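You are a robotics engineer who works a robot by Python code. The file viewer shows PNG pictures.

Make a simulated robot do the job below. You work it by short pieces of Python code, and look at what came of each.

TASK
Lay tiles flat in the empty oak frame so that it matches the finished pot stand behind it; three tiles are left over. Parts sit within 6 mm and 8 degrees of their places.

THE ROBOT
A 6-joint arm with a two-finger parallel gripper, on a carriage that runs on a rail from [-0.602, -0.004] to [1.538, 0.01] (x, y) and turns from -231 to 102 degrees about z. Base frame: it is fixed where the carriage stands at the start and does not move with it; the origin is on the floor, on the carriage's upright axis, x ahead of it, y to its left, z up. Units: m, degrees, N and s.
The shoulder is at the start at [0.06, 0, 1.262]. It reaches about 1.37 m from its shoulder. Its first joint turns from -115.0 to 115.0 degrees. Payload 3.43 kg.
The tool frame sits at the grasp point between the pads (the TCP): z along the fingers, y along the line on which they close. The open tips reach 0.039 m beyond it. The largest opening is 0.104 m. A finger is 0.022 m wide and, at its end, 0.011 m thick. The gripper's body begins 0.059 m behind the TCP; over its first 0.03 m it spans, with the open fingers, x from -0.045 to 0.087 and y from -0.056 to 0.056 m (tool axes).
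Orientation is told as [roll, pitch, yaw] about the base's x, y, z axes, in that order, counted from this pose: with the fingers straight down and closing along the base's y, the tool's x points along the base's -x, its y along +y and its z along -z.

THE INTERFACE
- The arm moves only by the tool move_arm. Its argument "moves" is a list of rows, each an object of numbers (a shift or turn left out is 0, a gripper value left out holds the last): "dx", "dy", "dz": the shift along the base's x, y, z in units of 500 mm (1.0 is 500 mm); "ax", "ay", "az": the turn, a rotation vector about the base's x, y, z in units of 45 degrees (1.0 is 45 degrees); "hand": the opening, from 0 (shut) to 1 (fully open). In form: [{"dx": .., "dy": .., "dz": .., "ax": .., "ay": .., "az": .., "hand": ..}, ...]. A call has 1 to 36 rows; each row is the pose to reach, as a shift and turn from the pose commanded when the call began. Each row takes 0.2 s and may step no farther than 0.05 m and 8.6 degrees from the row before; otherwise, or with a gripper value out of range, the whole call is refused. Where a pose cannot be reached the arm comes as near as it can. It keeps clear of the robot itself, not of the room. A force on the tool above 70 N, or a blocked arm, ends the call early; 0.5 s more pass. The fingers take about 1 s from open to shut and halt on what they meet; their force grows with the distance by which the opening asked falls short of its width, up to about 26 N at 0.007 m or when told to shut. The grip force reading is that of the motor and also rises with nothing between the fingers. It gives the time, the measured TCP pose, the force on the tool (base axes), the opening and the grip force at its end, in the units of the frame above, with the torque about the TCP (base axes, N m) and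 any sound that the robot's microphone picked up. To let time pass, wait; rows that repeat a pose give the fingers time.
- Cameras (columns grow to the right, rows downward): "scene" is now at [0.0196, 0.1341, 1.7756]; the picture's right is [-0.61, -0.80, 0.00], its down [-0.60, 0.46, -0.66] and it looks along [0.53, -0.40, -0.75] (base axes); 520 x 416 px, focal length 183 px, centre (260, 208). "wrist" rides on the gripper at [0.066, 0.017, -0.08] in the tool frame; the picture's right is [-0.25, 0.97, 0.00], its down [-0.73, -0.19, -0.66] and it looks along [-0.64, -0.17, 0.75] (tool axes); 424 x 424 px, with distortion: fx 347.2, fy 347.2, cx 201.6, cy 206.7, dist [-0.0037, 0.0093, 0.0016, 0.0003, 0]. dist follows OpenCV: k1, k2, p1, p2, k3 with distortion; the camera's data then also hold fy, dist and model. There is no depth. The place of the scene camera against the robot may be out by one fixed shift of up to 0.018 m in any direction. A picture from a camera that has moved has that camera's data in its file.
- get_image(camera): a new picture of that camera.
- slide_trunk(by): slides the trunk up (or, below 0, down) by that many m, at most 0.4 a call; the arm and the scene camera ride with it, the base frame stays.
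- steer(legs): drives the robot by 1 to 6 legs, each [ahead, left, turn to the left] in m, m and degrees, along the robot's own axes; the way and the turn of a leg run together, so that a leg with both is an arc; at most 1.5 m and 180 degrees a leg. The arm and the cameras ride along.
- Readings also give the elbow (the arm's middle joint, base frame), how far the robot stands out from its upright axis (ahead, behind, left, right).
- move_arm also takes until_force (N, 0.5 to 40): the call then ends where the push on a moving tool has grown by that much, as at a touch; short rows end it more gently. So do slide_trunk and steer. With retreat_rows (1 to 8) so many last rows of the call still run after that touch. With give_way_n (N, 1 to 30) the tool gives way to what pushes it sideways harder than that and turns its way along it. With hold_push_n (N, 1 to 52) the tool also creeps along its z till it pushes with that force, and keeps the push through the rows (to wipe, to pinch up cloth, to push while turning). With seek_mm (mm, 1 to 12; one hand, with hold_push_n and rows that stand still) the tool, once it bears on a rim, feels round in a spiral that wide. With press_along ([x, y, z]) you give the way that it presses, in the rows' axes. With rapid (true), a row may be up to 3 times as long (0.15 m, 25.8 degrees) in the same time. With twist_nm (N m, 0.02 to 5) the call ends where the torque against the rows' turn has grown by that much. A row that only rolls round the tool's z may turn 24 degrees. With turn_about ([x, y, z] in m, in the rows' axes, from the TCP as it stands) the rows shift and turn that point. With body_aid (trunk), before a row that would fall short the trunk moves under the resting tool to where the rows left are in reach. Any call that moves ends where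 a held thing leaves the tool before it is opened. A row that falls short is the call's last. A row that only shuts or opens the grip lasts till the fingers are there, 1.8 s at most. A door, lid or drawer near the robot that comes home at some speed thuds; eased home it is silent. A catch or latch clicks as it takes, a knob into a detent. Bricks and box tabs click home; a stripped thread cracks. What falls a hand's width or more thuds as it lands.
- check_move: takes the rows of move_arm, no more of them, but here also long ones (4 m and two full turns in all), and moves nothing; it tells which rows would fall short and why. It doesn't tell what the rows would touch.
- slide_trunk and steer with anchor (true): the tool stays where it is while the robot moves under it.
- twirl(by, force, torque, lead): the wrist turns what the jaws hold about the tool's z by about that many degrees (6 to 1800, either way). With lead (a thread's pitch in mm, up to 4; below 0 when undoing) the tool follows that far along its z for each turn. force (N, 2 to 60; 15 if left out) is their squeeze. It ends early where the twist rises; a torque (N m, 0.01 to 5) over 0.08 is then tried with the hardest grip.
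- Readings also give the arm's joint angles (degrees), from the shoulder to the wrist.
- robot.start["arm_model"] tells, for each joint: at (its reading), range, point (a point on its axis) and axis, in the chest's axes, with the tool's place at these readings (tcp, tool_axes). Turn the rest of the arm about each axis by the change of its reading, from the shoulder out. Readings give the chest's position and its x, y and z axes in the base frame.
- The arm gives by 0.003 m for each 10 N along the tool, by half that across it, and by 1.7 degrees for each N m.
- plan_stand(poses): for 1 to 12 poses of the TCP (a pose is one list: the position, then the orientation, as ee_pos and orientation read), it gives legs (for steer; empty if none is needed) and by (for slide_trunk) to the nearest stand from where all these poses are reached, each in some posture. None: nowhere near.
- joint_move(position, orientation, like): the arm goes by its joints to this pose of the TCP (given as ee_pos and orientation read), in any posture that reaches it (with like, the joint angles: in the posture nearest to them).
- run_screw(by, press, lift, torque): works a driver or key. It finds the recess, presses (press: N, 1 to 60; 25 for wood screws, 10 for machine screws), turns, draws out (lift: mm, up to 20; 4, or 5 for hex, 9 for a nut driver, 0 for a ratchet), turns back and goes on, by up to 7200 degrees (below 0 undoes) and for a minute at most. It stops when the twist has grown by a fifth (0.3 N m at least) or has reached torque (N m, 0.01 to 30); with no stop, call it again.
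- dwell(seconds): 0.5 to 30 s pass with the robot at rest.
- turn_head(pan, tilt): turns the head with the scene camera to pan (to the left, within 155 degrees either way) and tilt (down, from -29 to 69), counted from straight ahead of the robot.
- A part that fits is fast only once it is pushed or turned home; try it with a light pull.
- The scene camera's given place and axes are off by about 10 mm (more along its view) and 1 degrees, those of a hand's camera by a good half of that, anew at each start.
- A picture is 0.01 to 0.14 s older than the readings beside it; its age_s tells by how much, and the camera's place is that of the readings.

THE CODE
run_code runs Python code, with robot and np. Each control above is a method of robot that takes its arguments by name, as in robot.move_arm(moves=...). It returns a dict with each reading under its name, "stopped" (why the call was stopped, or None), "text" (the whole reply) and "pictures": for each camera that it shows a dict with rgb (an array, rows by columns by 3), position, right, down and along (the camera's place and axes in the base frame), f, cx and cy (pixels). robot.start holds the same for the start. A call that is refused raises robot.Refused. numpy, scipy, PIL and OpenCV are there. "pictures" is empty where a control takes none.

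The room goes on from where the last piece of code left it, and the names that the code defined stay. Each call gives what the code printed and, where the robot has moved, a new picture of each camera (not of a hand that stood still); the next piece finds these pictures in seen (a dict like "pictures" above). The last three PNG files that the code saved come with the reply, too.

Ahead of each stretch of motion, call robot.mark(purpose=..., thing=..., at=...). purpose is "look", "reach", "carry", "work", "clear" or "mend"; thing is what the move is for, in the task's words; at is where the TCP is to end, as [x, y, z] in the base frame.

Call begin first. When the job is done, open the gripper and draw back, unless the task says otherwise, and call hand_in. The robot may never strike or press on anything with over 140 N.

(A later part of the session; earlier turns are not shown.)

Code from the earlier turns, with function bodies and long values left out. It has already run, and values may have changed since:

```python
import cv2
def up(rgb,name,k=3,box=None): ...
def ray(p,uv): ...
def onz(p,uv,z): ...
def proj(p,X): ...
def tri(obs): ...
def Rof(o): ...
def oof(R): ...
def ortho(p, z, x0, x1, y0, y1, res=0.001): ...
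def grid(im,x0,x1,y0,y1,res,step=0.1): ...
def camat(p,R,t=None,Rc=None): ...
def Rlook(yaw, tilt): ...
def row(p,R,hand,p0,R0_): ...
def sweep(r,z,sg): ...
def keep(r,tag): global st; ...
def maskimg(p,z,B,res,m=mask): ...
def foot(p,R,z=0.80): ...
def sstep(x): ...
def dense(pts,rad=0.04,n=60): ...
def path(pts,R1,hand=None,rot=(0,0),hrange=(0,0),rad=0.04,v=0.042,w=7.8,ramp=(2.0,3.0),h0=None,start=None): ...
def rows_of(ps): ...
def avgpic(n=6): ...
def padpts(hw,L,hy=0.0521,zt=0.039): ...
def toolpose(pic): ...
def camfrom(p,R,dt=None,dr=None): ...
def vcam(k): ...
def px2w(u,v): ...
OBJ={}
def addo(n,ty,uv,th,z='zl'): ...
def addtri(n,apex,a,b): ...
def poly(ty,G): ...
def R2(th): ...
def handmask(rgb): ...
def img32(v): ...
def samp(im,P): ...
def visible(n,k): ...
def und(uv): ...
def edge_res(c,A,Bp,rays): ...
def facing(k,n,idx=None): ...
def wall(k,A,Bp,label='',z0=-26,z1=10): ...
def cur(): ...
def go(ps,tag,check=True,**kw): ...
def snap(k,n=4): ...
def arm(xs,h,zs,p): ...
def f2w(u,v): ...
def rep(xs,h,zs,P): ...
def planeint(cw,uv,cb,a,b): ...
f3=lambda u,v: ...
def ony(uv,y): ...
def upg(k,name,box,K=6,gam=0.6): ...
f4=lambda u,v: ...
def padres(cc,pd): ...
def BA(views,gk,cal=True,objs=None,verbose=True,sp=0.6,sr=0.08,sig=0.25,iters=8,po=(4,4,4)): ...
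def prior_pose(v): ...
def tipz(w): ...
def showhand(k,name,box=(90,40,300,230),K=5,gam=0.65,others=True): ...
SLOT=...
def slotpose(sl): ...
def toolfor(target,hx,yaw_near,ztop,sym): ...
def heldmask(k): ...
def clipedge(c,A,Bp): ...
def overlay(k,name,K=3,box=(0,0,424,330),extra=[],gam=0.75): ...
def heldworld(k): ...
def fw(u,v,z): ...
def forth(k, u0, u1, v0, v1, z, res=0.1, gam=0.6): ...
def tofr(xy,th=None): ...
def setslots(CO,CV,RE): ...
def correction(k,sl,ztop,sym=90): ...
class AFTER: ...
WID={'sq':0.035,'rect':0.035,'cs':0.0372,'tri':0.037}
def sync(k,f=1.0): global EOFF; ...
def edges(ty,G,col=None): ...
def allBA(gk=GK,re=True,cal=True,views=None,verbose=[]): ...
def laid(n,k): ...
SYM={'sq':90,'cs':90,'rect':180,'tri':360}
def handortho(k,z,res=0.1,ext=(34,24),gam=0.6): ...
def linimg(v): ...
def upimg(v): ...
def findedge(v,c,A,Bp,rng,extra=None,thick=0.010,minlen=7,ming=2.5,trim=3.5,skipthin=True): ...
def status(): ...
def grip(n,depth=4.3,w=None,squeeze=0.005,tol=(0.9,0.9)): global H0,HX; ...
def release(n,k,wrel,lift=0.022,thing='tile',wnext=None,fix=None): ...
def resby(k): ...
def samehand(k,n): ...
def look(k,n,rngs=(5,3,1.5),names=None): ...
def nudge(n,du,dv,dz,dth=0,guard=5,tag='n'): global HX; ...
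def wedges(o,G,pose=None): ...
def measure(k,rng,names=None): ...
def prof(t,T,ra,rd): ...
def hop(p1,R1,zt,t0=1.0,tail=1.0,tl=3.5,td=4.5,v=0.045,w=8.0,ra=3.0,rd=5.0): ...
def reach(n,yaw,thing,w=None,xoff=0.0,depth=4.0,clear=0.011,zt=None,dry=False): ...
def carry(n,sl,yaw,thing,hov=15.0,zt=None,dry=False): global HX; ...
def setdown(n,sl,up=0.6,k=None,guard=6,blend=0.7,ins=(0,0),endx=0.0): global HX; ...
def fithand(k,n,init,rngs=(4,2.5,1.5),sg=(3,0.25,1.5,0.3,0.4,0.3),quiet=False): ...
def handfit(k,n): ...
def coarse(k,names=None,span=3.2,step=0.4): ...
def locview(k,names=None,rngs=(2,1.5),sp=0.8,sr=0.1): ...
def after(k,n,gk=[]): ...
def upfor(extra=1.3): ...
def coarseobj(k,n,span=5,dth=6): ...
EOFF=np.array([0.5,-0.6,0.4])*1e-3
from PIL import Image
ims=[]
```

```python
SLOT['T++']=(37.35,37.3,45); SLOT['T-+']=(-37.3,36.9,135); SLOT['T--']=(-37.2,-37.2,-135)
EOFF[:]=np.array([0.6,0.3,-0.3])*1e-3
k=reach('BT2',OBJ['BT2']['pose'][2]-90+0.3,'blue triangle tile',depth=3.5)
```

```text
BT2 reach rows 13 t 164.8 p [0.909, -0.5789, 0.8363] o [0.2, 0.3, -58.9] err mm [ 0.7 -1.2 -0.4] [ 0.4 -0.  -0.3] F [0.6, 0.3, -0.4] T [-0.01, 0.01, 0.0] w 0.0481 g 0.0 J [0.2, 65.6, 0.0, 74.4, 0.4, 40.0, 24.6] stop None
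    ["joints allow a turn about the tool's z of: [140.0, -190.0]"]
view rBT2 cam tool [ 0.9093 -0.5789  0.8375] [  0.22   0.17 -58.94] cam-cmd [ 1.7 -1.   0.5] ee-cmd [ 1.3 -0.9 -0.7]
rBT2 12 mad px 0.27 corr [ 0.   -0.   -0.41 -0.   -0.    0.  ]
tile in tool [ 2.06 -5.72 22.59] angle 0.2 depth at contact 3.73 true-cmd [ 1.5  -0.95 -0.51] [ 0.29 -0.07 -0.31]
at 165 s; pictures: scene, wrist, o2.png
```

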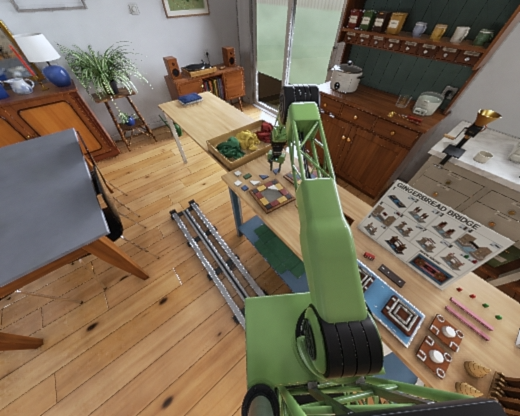

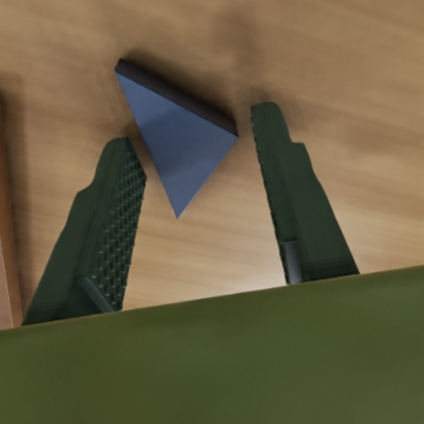

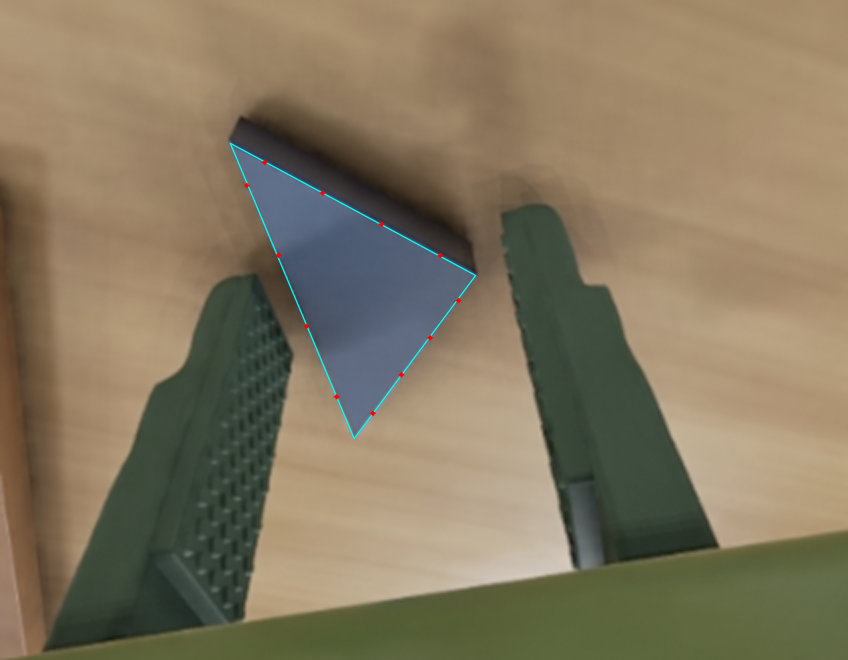

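```python
grip('BT2',depth=3.5)
carry('BT2','T++',-52,'blue triangle tile to an inner corner of the frame',hov=15)
```

```text
BT2 grip rows 2 t 165.8 p [0.909, -0.5788, 0.8363] o [0.2, 0.3, -58.9] err mm [ 0.7 -1.1 -0.4] [ 0.4 -0.  -0.3] F [0.0, 0.6, 0.1] T [-0.02, -0.01, 0.01] w 0.0367 g 14.9 J [0.2, 65.6, 0.0, 74.4, 0.4, 40.0, 24.6] stop None
    ['mean force: [-0.13, -0.29, 0.14]', "joints allow a turn about the tool's z of: [140.0, -190.0]"]
view gBT2 cam tool [ 0.9094 -0.5789  0.8375] [  0.22   0.16 -58.93] cam-cmd [ 1.8 -0.9  0.5] ee-cmd [ 1.3 -0.8 -0.7]
expected [  2.06  -5.97 -90.    22.39   0.     0.  ]
in hand [  2.07  -5.91 -89.56  22.56   0.09  -0.02] +- [0.23 0.09 0.14 0.28 0.22 0.2 ] res by edge {0: -0.19, 1: -0.04, 2: -0.04}
depth 3.76
BT2 carry rows 12 t 168.6 p [0.7971, -0.3726, 0.8629] o [0.0, -0.1, -51.9] err mm [ 1.2 -0.8  1.4] [-0.1 -0.1 -0.6] F [0.1, 0.8, -0.2] T [0.03, 0.0, 0.04] w 0.0367 g 15.3 J [-7.9, 54.2, 0.0, 107.3, -0.2, 18.4, 26.1] stop None
    ["joints allow a turn about the tool's z of: [140.0, -200.0]"]
view hBT2 cam tool [ 0.7959 -0.3722  0.8632] [  0.06  -0.13 -51.85] cam-cmd [ 0.6 -0.1  1.4] ee-cmd [ 1.8 -0.5  1.1]
   slip? [-0.13 -0.06 -0.12 -0.14  0.04 -0.01] 14
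hBT2 89 mad px 0.23 corr [-0.41 -0.44 -0.59 -0.08  0.01  0.17]
true-cmd [ 0.78 -0.71  0.69] [-0.14 -0.1  -0.41] | held in frame [37.67 36.31 44.59] top 839.91 tilt [-0.1  0.1] sd [0.04 0.04 0.07 0.03 0.04 0.02]
held in frame [37.67 36.31 44.59] top 839.91 slot (37.35, 37.3, 45) -> shift [ -0.21   1.03 -15.98] turn 0.41
at 169 s; pictures: scene, wrist, o3.png, o1.png
```

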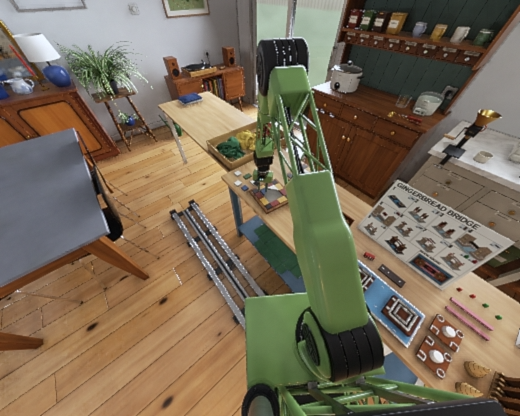

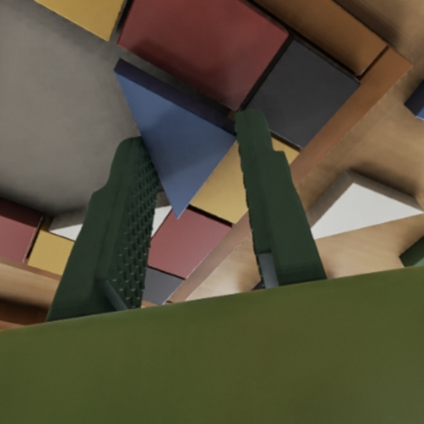

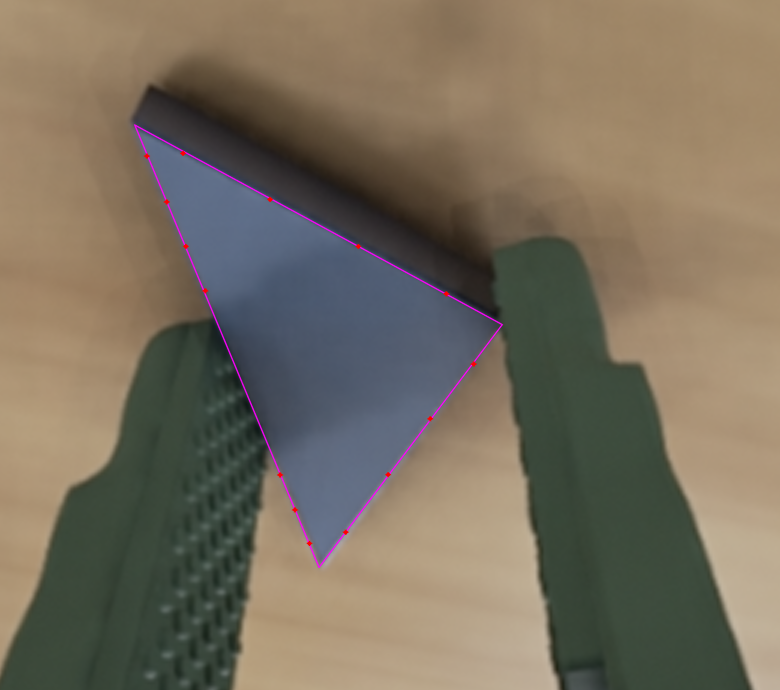

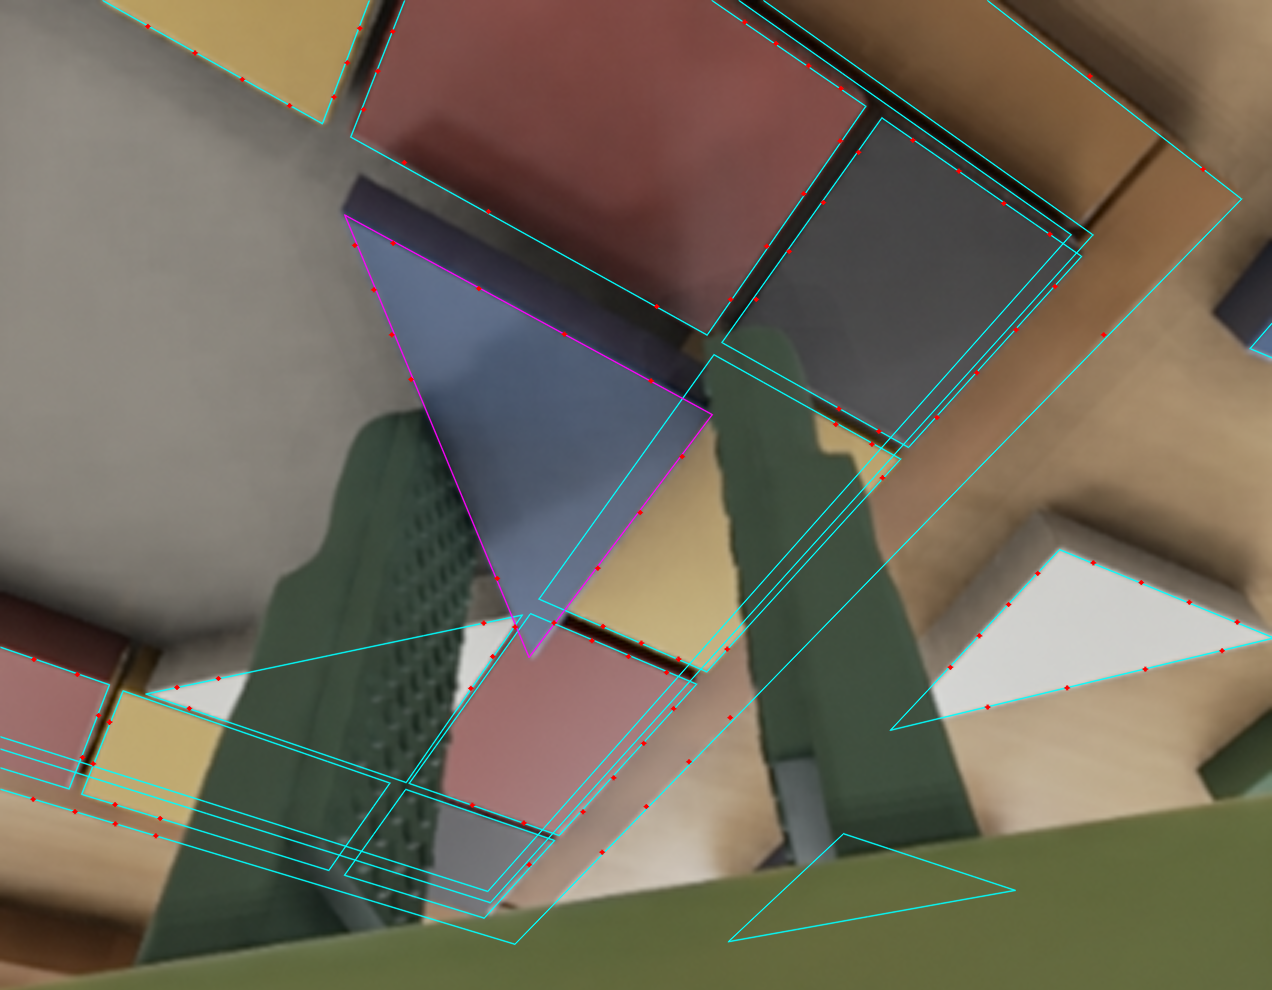

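```python
print(upfor()); r=setdown('BT2','T++',up=upfor(),ins=(-0.8,-0.6),blend=0.6,guard=4)
```

```text
5.061421550031272
held in frame [37.67 36.31 44.59] top 839.91 slot (37.35, 37.3, 45) -> shift [ -0.21   1.03 -10.92] turn 0.41
BT2 set rows 8 t 170.6 p [0.7977, -0.3717, 0.8513] o [0.0, -0.1, -51.3] err mm [ 1.6 -0.8  0.5] [-0.1 -0.1 -0.4] F [0.7, 0.5, -0.2] T [-0.03, 0.01, 0.0] w 0.0367 g 14.7 J [-7.9, 55.0, 0.0, 107.3, -0.2, 17.6, 25.6] stop None
    ["joints allow a turn about the tool's z of: [140.0, -200.0]"]
view sBT2 cam tool [ 0.7951 -0.3719  0.8521] [ -0.04  -0.12 -51.32] cam-cmd [-0.3 -0.7  1. ] ee-cmd [ 2.2 -0.5  0.2]
   slip? [-0.12  0.05 -0.31 -0.04  0.06 -0.04] 14
sBT2 87 mad px 0.21 corr [-0.68 -0.43 -0.34 -0.    0.    0.11]
true-cmd [ 0.25 -0.99  0.23] [-0.11 -0.05 -0.33] | held in frame [ 37.27  36.83 -44.92] top 828.78 tilt [-0.  0.] sd [0.03 0.03 0.06 0.03 0.03 0.02]
at 171 s; pictures: scene, wrist, o2.png
```

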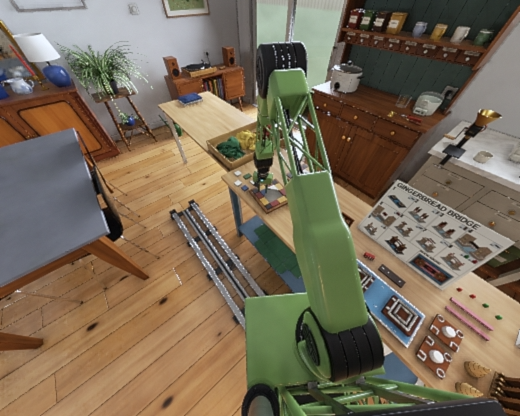

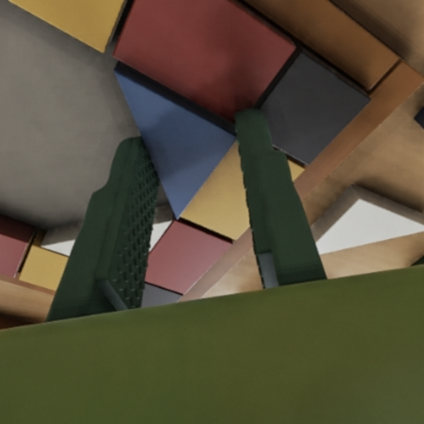

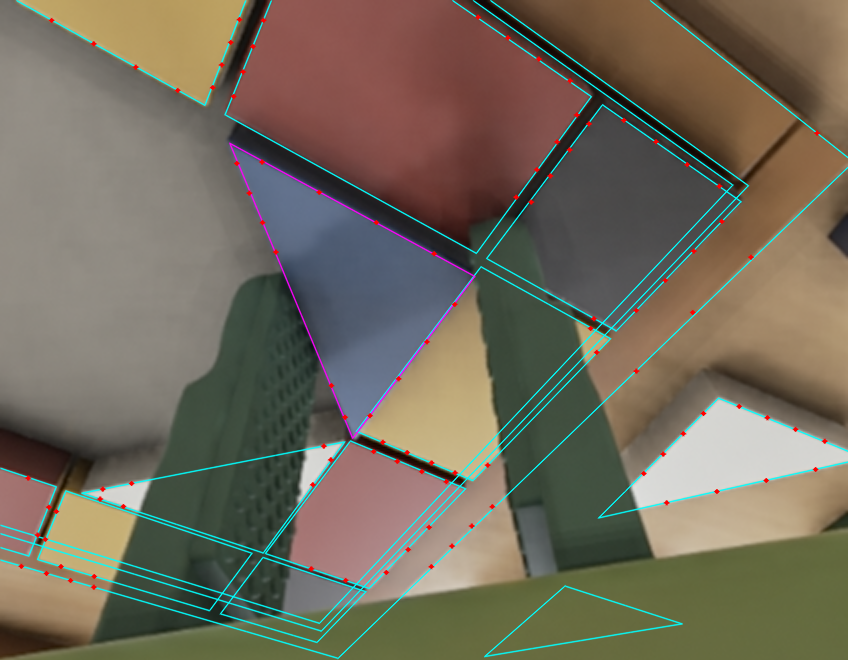

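```python
release('BT2','sBT2',0.0405,lift=0.018,thing='blue triangle tile',wnext=0.048)
```

```text
BT2 release rows 5 t 172.1 p [0.7965, -0.3725, 0.8686] o [0.0, -0.2, -51.3] err mm [ 0.4 -1.6 -0.2] [-0.2 -0.1 -0.4] F [-0.1, -0.4, -0.5] T [0.0, -0.01, 0.0] w 0.0475 g 0.2 J [-7.9, 53.6, 0.0, 107.4, -0.2, 18.8, 25.6] stop None
    ["joints allow a turn about the tool's z of: [140.0, -200.0]"]
view aBT2 cam tool [ 0.7955 -0.3732  0.8701] [  0.1   -0.18 -51.34] cam-cmd [ 0.  -1.9  1. ] ee-cmd [ 1.  -1.3 -0.5]
aBT2 111 mad px 0.19 corr [ 0.17  0.17 -0.06 -0.1   0.01  0.14]
laid BT2 [37.8  37.18 44.91] +- [0.14 0.11 0.18] true-cmd [ 0.69 -1.42  0.18]
LK3 [-73.37 -72.92   0.01] | LR2 [-28.38 -72.77  -0.08] | LR1 [-72.88  27.     0.22] | LK1 [ 73.26 -73.39   0.09] | LK2 [-73.67  73.12   0.2 ] | LR3 [ 73.16 -28.18   0.02] | LY2 [ 26.48 -73.26  -0.07] | LY1 [-72.79 -27.44  -0.3 ] | LWT1 [ 38.19 -37.43 -44.48] | LK4 [72.71 73.1   0.13] | LY4 [72.95 27.73 -0.03] | LR4 [27.08 72.87  0.34] | LY3 [-28.69  72.46   0.09] | LBT2 [37.8  37.18 44.91] |
at 172 s; pictures: scene, wrist, o1.png
```

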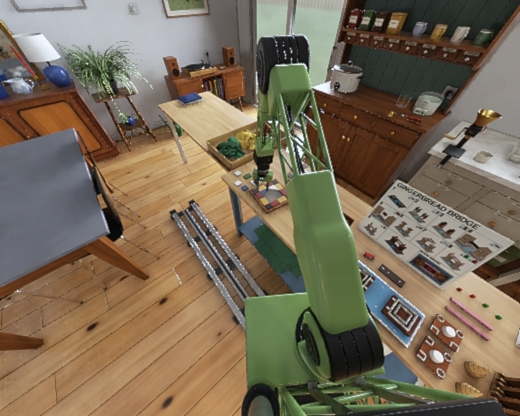

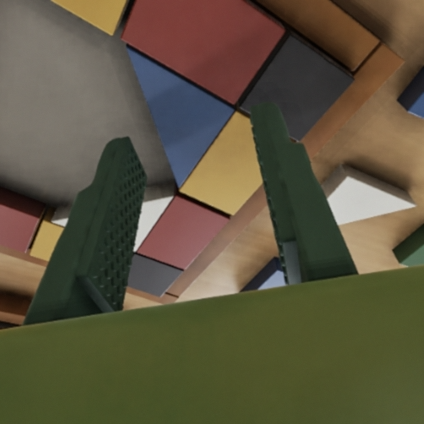

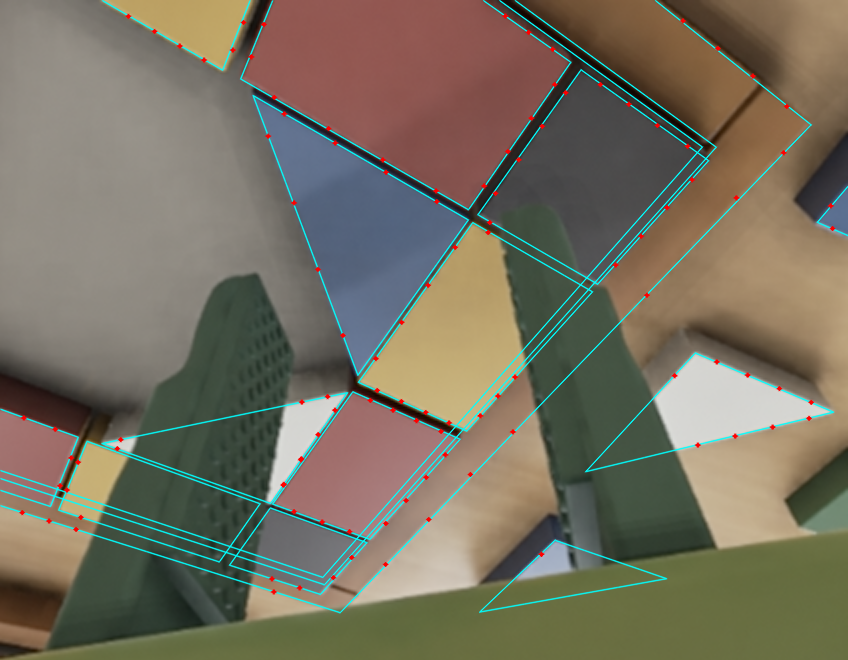

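```python
EOFF[:]=np.array([0.7,-0.2,-0.1])*1e-3
k=reach('WT2',OBJ['WT2']['pose'][2]-270+0.3,'white triangle tile',depth=3.5)
```

```text
WT2 reach rows 17 t 176.4 p [0.8989, -0.3856, 0.836] o [0.0, -0.2, -135.7] err mm [-0.1  0.1 -0.7] [-0.1  0.1 -0.3] F [-0.4, 0.8, -0.1] T [-0.02, 0.01, -0.03] w 0.0475 g 0.0 J [-10.0, 60.0, 0.0, 92.3, -0.4, 27.8, 112.4] stop None
    ["joints allow a turn about the tool's z of: [60.0, -280.0]"]
view rWT2 cam tool [ 0.8981 -0.387   0.8359] [  -0.01   -0.18 -135.81] cam-cmd [-0.2 -1.5 -0.9] ee-cmd [ 0.6 -0.1 -0.8]
rWT2 65 mad px 0.22 corr [-0.16  0.28  1.37  0.04  0.05  0.06]
tile in tool [ 1.18  6.49 23.41] angle -0.1 depth at contact 2.90 true-cmd [ 0.02 -0.54  0.51] [-0.09  0.19 -0.28]
at 176 s; pictures: scene, wrist, o2.png
```

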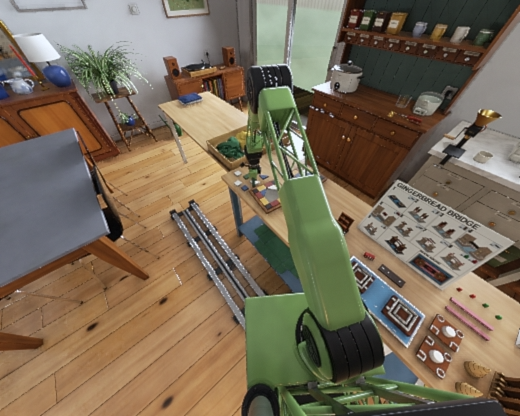

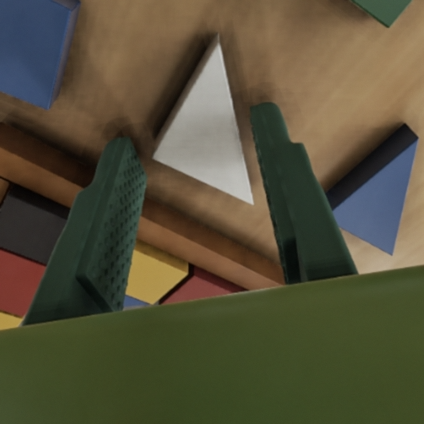

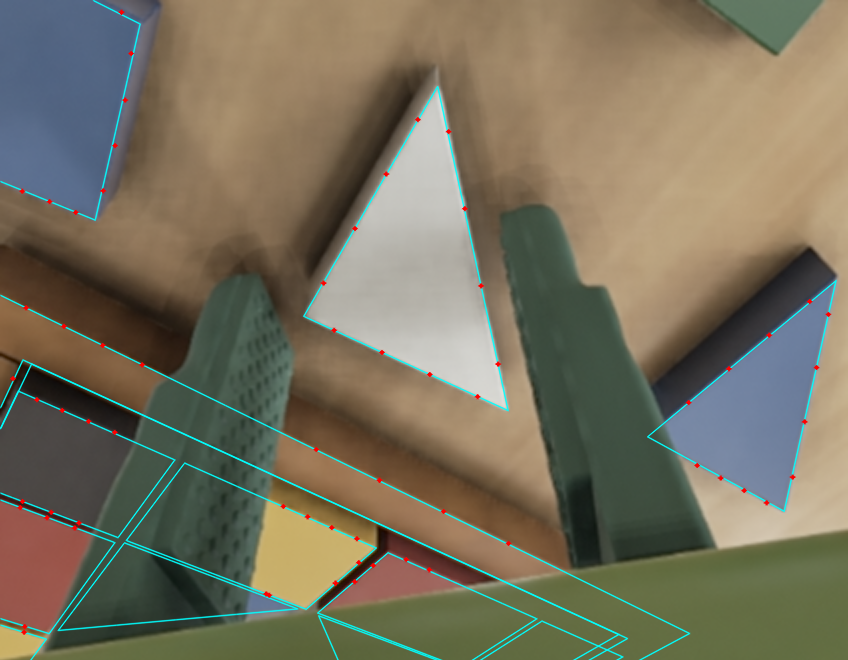

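```python
grip('WT2',depth=3.5,tol=(0.9,0.5))
carry('WT2','T-+',-142,'white triangle tile to an inner corner of the frame',hov=15)
```

```text
WT2 grip rows 3 t 177.7 p [0.9005, -0.386, 0.8361] o [0.0, -0.2, -135.7] err mm [ 0.4 -0.9 -0. ] [-0.1  0.1 -0.3] F [0.1, -0.3, -0.4] T [-0.01, 0.03, 0.02] w 0.0368 g 15.2 J [-10.1, 60.1, 0.0, 92.1, -0.4, 27.9, 112.5] stop None
    ['mean force: [0.04, 0.09, 0.1]', "joints allow a turn about the tool's z of: [60.0, -280.0]"]
view gWT2 cam tool [ 0.8994 -0.3855  0.8367] [   0.01   -0.21 -135.9 ] cam-cmd [-0.1 -0.6  0.5] ee-cmd [ 1.1 -1.1 -0.1]
expected [   0.01    6.27 -270.     22.61    0.      0.  ]
in hand [  -0.42    6.12 -270.29   22.54   -0.03    0.  ] +- [0.25 0.15 0.32 0.33 0.24 0.2 ] res by edge {0: 0.01, 2: 0.06}
depth 3.80
WT2 carry rows 11 t 180.1 p [0.7117, -0.3583, 0.862] o [0.0, 0.3, -142.6] err mm [-0.7  2.2  0.5] [ 0.2 -0.2 -0.6] F [0.5, -0.4, -0.3] T [0.04, -0.02, 0.0] w 0.0368 g 15.4 J [-5.7, 51.8, 0.0, 118.5, 0.8, 9.6, 113.6] stop None
    ["joints allow a turn about the tool's z of: [60.0, -290.0]"]
view hWT2 cam tool [ 0.7102 -0.3608  0.8617] [   0.02    0.18 -142.6 ] cam-cmd [-1.5 -0.6  0.1] ee-cmd [0.  2.  0.4]
   slip? [-0.01  0.01  0.05  0.   -0.   -0.  ] 8
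hWT2 72 mad px 0.31 corr [-0.95 -0.34  0.07 -0.01 -0.15  0.21]
true-cmd [-1.7   0.35  0.35] [ 0.12 -0.33 -0.36] | held in frame [-39.65  37.2   44.64] top 839.39 tilt [-0.3 -0.1] sd [0.06 0.05 0.08 0.04 0.05 0.03]
held in frame [-39.65  37.2   44.64] top 839.39 slot (-37.3, 36.9, 135) -> shift [  2.3   -0.57 -15.46] turn 0.36
at 180 s; pictures: scene, wrist, o3.png, o1.png
```

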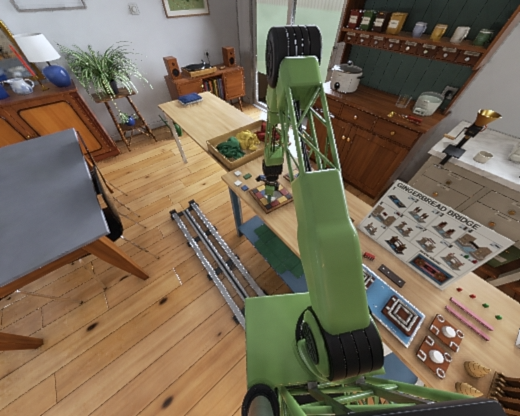

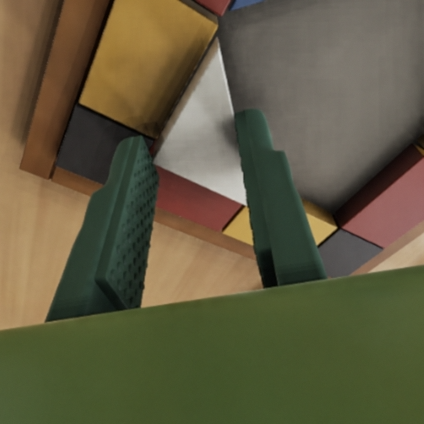

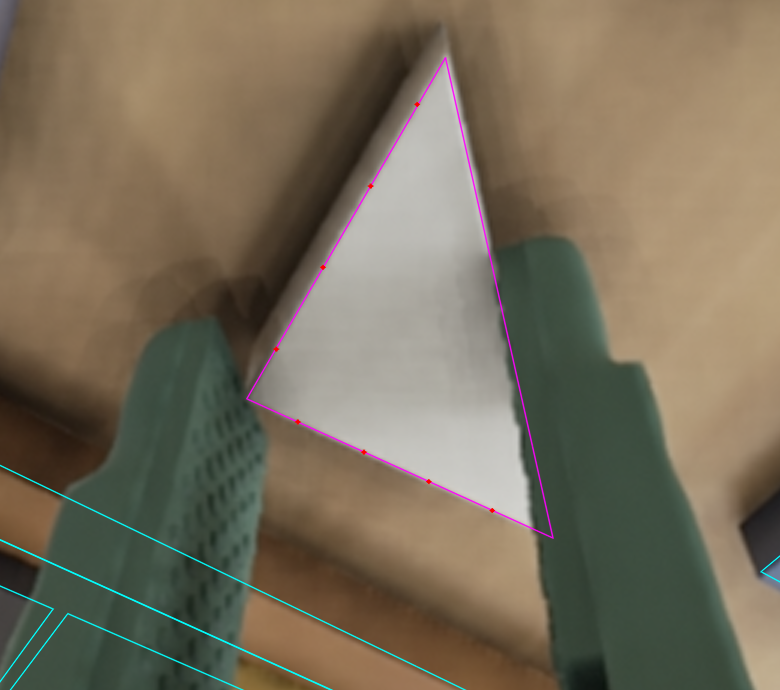

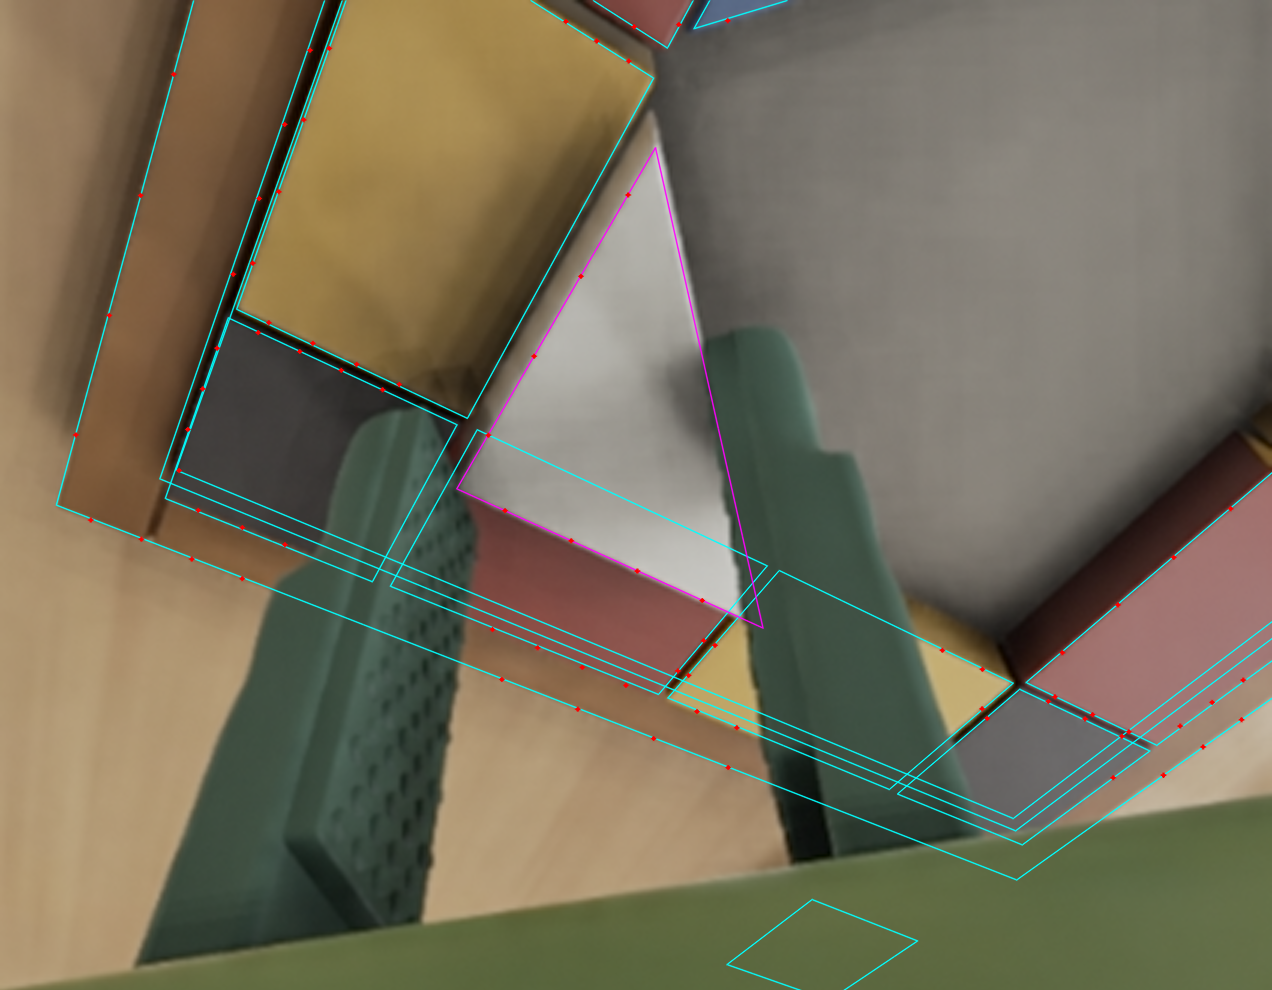

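```python
r=setdown('WT2','T-+',up=upfor(),ins=(0.9,-0.8),blend=0.45,guard=4)
```

```text
held in frame [-39.65  37.2   44.64] top 839.39 slot (-37.3, 36.9, 135) -> shift [  2.3   -0.57 -10.36] turn 0.36
WT2 set rows 8 t 182.1 p [0.7137, -0.3611, 0.8498] o [0.1, 0.2, -142.0] err mm [-0.1 -0.4 -1.3] [ 0.  -0.2 -0.3] F [0.1, 0.0, -0.7] T [-0.03, 0.01, 0.01] w 0.0368 g 15.4 J [-5.7, 52.8, 0.0, 118.0, 0.8, 9.1, 113.1] stop None
    ["joints allow a turn about the tool's z of: [60.0, -290.0]"]
view sWT2 cam tool [ 0.713  -0.3617  0.8515] [   0.08    0.31 -141.97] cam-cmd [-0.1 -1.2  0.3] ee-cmd [ 0.6 -0.6 -1.4]
   slip? [ 0.06 -0.03 -0.02 -0.02 -0.02 -0.  ] 8
sWT2 74 mad px 0.32 corr [-1.09  0.69  0.55  0.04 -0.09  0.12]
true-cmd [-0.85 -0.19 -0.02] [ 0.14 -0.35 -0.19] | held in frame [-37.22  36.72 -44.83] top 828.69 tilt [-0.3 -0.1] sd [0.04 0.03 0.07 0.04 0.05 0.03]
at 182 s; pictures: scene, wrist, o2.png
```

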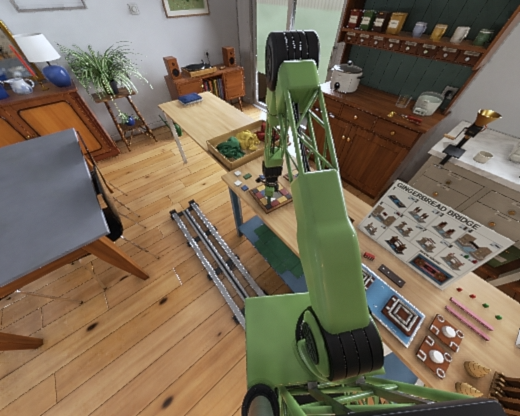

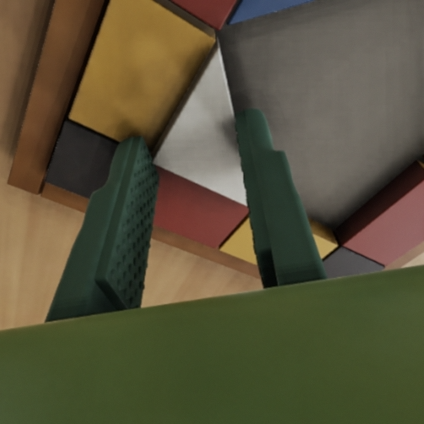

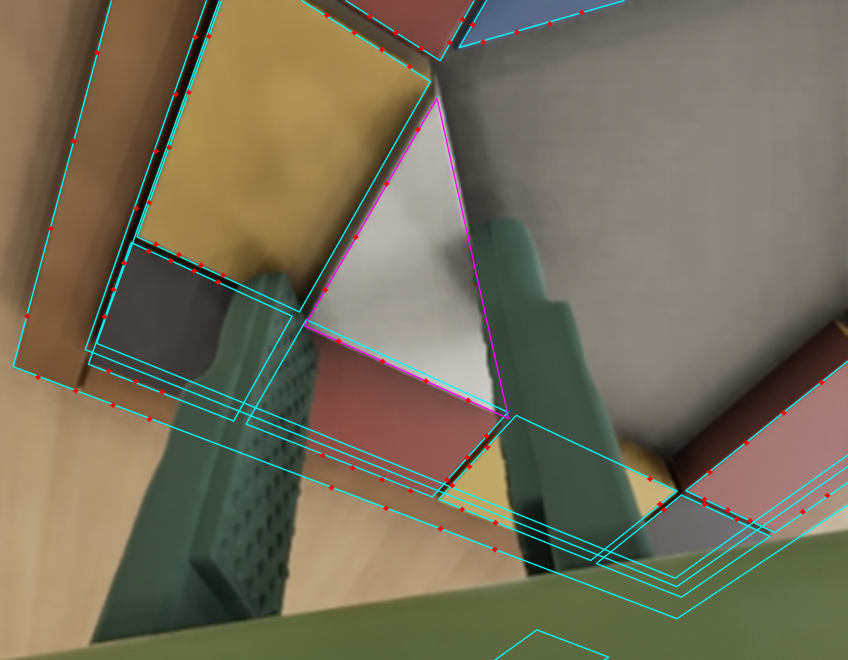

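```python
release('WT2','sWT2',0.0402,lift=0.018,thing='white triangle tile',wnext=0.048)
```

```text
WT2 release rows 5 t 183.8 p [0.7135, -0.3593, 0.8689] o [0.1, 0.2, -142.0] err mm [-0.3  1.4 -0.2] [ 0.  -0.2 -0.3] F [-0.6, 0.6, 1.2] T [-0.04, 0.01, -0.01] w 0.0478 g 0.1 J [-5.8, 51.2, 0.0, 118.2, 0.7, 10.4, 113.3] stop None
    ["joints allow a turn about the tool's z of: [60.0, -290.0]"]
view aWT2 cam tool [ 0.7116 -0.3585  0.8698] [   0.03    0.19 -141.99] cam-cmd [-1.6  2.   0.5] ee-cmd [ 0.4  1.2 -0.3]
aWT2 93 mad px 0.21 corr [ 0.29 -0.68  0.24 -0.02 -0.14  0.15]
laid WT2 [-37.24  37.19 -45.  ] +- [0.08 0.1  0.22] true-cmd [-0.31  0.93  0.35]
LK3 [-73.37 -72.92   0.01] | LR2 [-28.38 -72.77  -0.08] | LR1 [-72.88  27.     0.22] | LK1 [ 73.26 -73.39   0.09] | LK2 [-73.67  73.12   0.2 ] | LR3 [ 73.16 -28.18   0.02] | LY2 [ 26.48 -73.26  -0.07] | LY1 [-72.79 -27.44  -0.3 ] | LWT1 [ 38.19 -37.43 -44.48] | LK4 [72.71 73.1   0.13] | LY4 [72.95 27.73 -0.03] | LR4 [27.08 72.87  0.34] | LY3 [-28.69  72.46   0.09] | LBT2 [37.8  37.18 44.91] | LWT2 [-37.24  37.19 -45.  ] |
at 184 s; pictures: scene, wrist, o1.png
```

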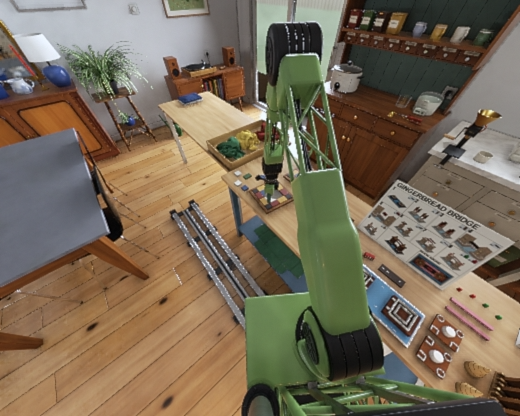

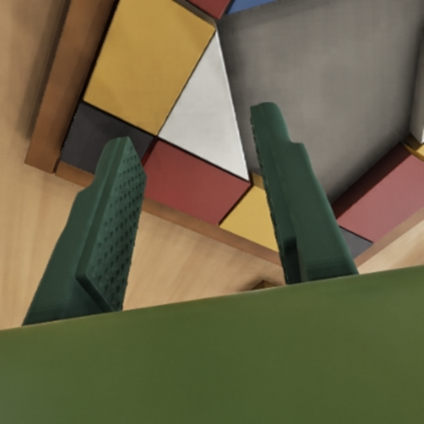

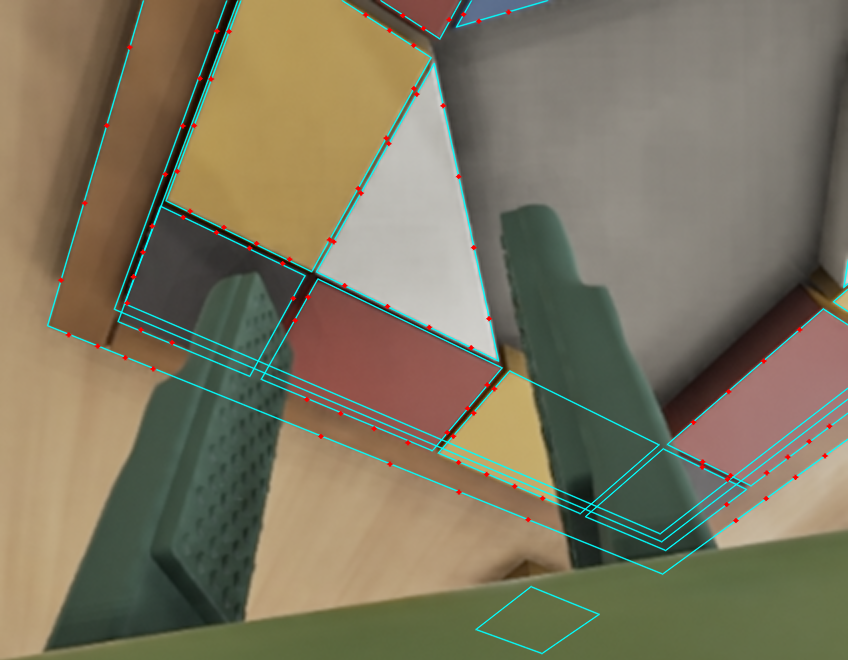

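```python
EOFF[:]=np.array([0.5,-0.2,0.0])*1e-3
k=reach('BT1',OBJ['BT1']['pose'][2]-270+0.3,'blue triangle tile',depth=3.6)
```

```text
BT1 reach rows 11 t 186.5 p [0.9077, -0.4704, 0.8364] o [-0.2, 0.0, -138.4] err mm [ 0.2  0.3 -0.2] [ 0.1  0.1 -0.7] F [-0.1, 0.0, 0.3] T [0.0, 0.06, -0.01] w 0.0478 g 0.0 J [-5.4, 62.3, 0.0, 84.9, 0.0, 33.0, 109.9] stop None
    ["joints allow a turn about the tool's z of: [60.0, -280.0]"]
view rBT1 cam tool [ 0.9062 -0.4699  0.836 ] [  -0.14    0.01 -138.45] cam-cmd [-0.8  0.6 -0.6] ee-cmd [ 0.7  0.1 -0.2]
rBT1 35 mad px 0.14 corr [-0.73 -0.59  0.02  0.01 -0.02  0.03]
tile in tool [ 0.58  6.4  22.32] angle -0.3 depth at contact 4.00 true-cmd [-0.76 -0.25 -0.38] [ 0.13  0.09 -0.66]
at 187 s; pictures: scene, wrist, o2.png
```

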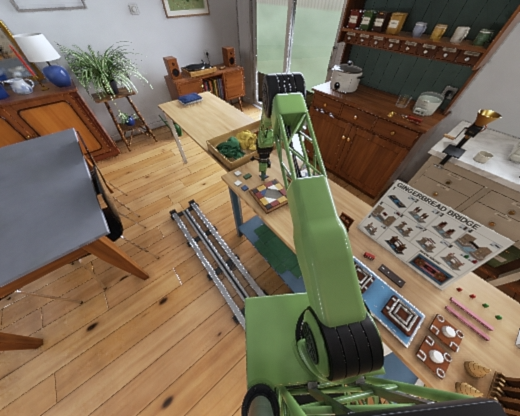

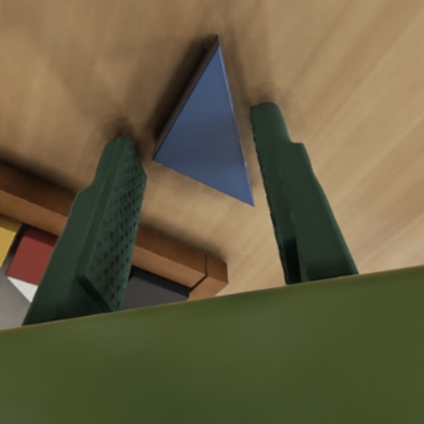

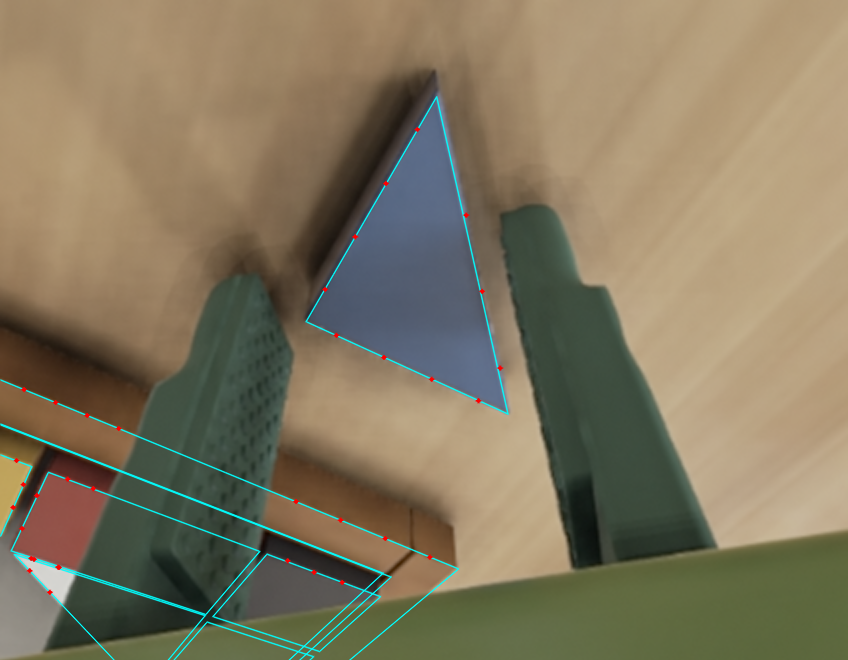

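```python
grip('BT1',depth=3.6)
carry('BT1','T--',-52,'blue triangle tile to an inner corner of the frame',hov=15)
```

```text
BT1 grip rows 2 t 187.5 p [0.9077, -0.4705, 0.8364] o [-0.2, -0.1, -138.4] err mm [ 0.2  0.2 -0.2] [ 0.1  0.2 -0.7] F [-0.8, 0.7, 0.2] T [-0.04, 0.0, 0.03] w 0.0368 g 15.0 J [-5.4, 62.3, 0.0, 84.9, 0.0, 33.0, 110.0] stop None
    ['mean force: [-0.06, 0.04, 0.01]', "joints allow a turn about the tool's z of: [60.0, -280.0]"]
view gBT1 cam tool [ 0.9063 -0.47    0.836 ] [  -0.13   -0.01 -138.45] cam-cmd [-0.7  0.5 -0.7] ee-cmd [ 0.7 -0.  -0.2]
expected [   0.58    6.27 -270.     22.12    0.      0.  ]
in hand [   0.55    6.06 -270.02   22.02   -0.05   -0.01] +- [0.25 0.15 0.31 0.33 0.24 0.2 ] res by edge {0: 0.02, 2: 0.09}
depth 4.32
BT1 carry rows 17 t 191.1 p [0.7019, -0.4428, 0.8616] o [0.0, 0.1, -52.3] err mm [-0.9  0.5  0.6] [ 0.1  0.1 -0.6] F [0.1, 0.2, -0.6] T [-0.03, -0.02, -0.02] w 0.0368 g 14.8 J [0.4, 52.8, 0.0, 113.6, -0.1, 13.6, 18.3] stop None
    ["joints allow a turn about the tool's z of: [150.0, -190.0]"]
view hBT1 cam tool [ 0.7003 -0.4442  0.8615] [ -0.06   0.09 -52.4 ] cam-cmd [-2.1 -1.1  0.6] ee-cmd [-0.4  0.3  0.6]
   slip? [ 0.08  0.01  0.1   0.01 -0.02 -0.01] 8
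hBT1 81 mad px 0.26 corr [ 1.08  0.07  0.37  0.07  0.08 -0.05]
true-cmd [-0.15 -0.3   0.97] [ 0.12  0.17 -0.67] | held in frame [-37.85 -37.38  44.33] top 839.90 tilt [ 0.1 -0.1] sd [0.05 0.05 0.07 0.05 0.03 0.03]
held in frame [-37.85 -37.38  44.33] top 839.90 slot (-37.2, -37.2, -135) -> shift [  0.67   0.11 -15.97] turn 0.67
at 191 s; pictures: scene, wrist, o3.png, o1.png
```

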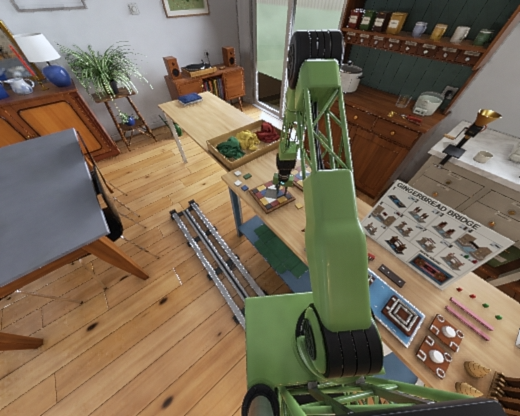

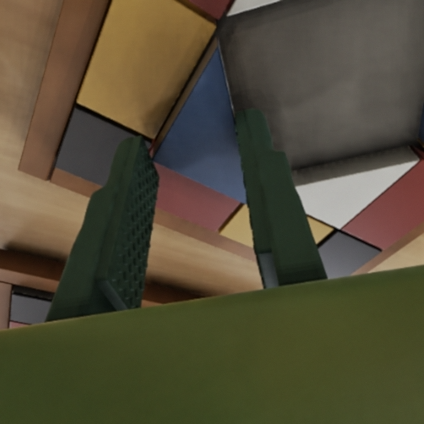

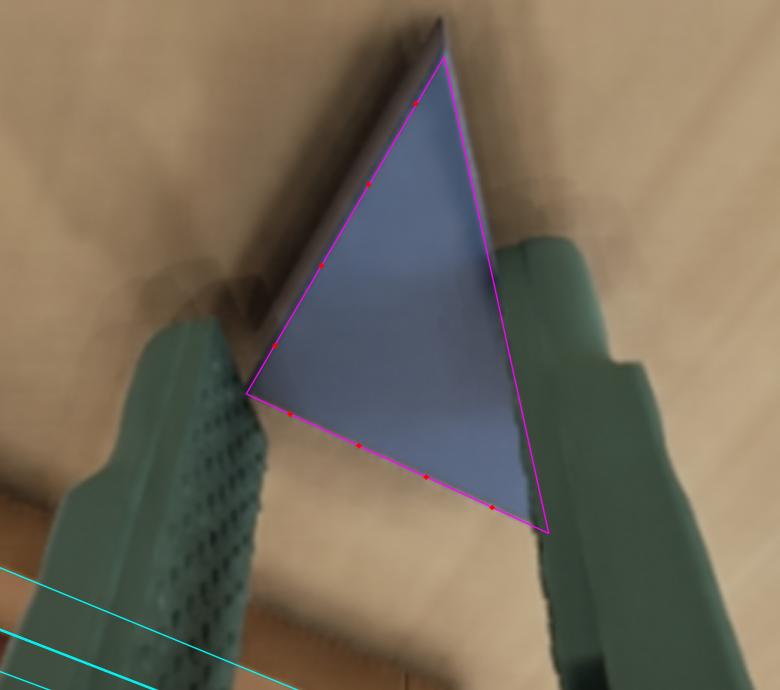

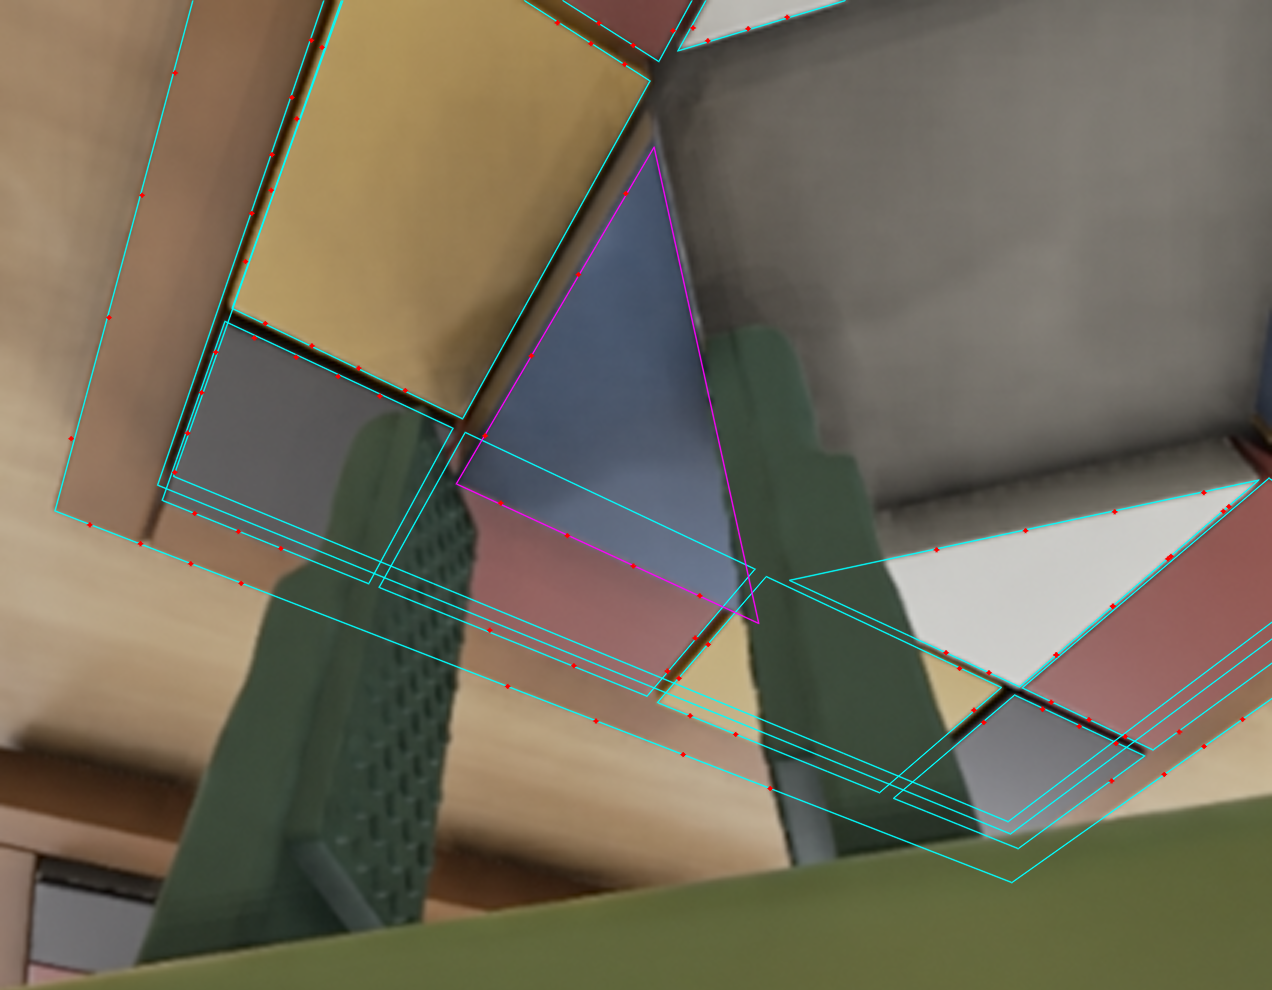

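```python
r=setdown('BT1','T--',up=upfor(),ins=(0.8,0.9),blend=0.6,guard=4)
```

```text
held in frame [-37.85 -37.38  44.33] top 839.90 slot (-37.2, -37.2, -135) -> shift [  0.67   0.11 -10.35] turn 0.67
BT1 set rows 8 t 193.2 p [0.7037, -0.444, 0.8518] o [0.0, -0.1, -51.5] err mm [ 0.3 -0.8  0.8] [-0.1 -0.1 -0.4] F [0.2, 0.4, -1.0] T [0.02, 0.01, 0.05] w 0.0368 g 15.7 J [0.4, 53.6, 0.0, 113.4, -0.1, 13.0, 17.5] stop None
    ["joints allow a turn about the tool's z of: [150.0, -190.0]"]
view sBT1 cam tool [ 0.7049 -0.4443  0.8511] [  0.01  -0.02 -51.55] cam-cmd [ 2.  -1.2  0.1] ee-cmd [ 0.8 -1.   0.8]
   slip? [-0.05 -0.08 -0.19 -0.05 -0.04  0.  ] 8
sBT1 84 mad px 0.26 corr [-1.01  0.28  0.34  0.05  0.15 -0.02]
true-cmd [ 0.39 -0.84  0.79] [ 0.02  0.12 -0.47] | held in frame [-36.75 -37.65 -44.81] top 829.77 tilt [0.1 0. ] sd [0.04 0.04 0.07 0.05 0.03 0.03]
at 193 s; pictures: scene, wrist, o2.png
```

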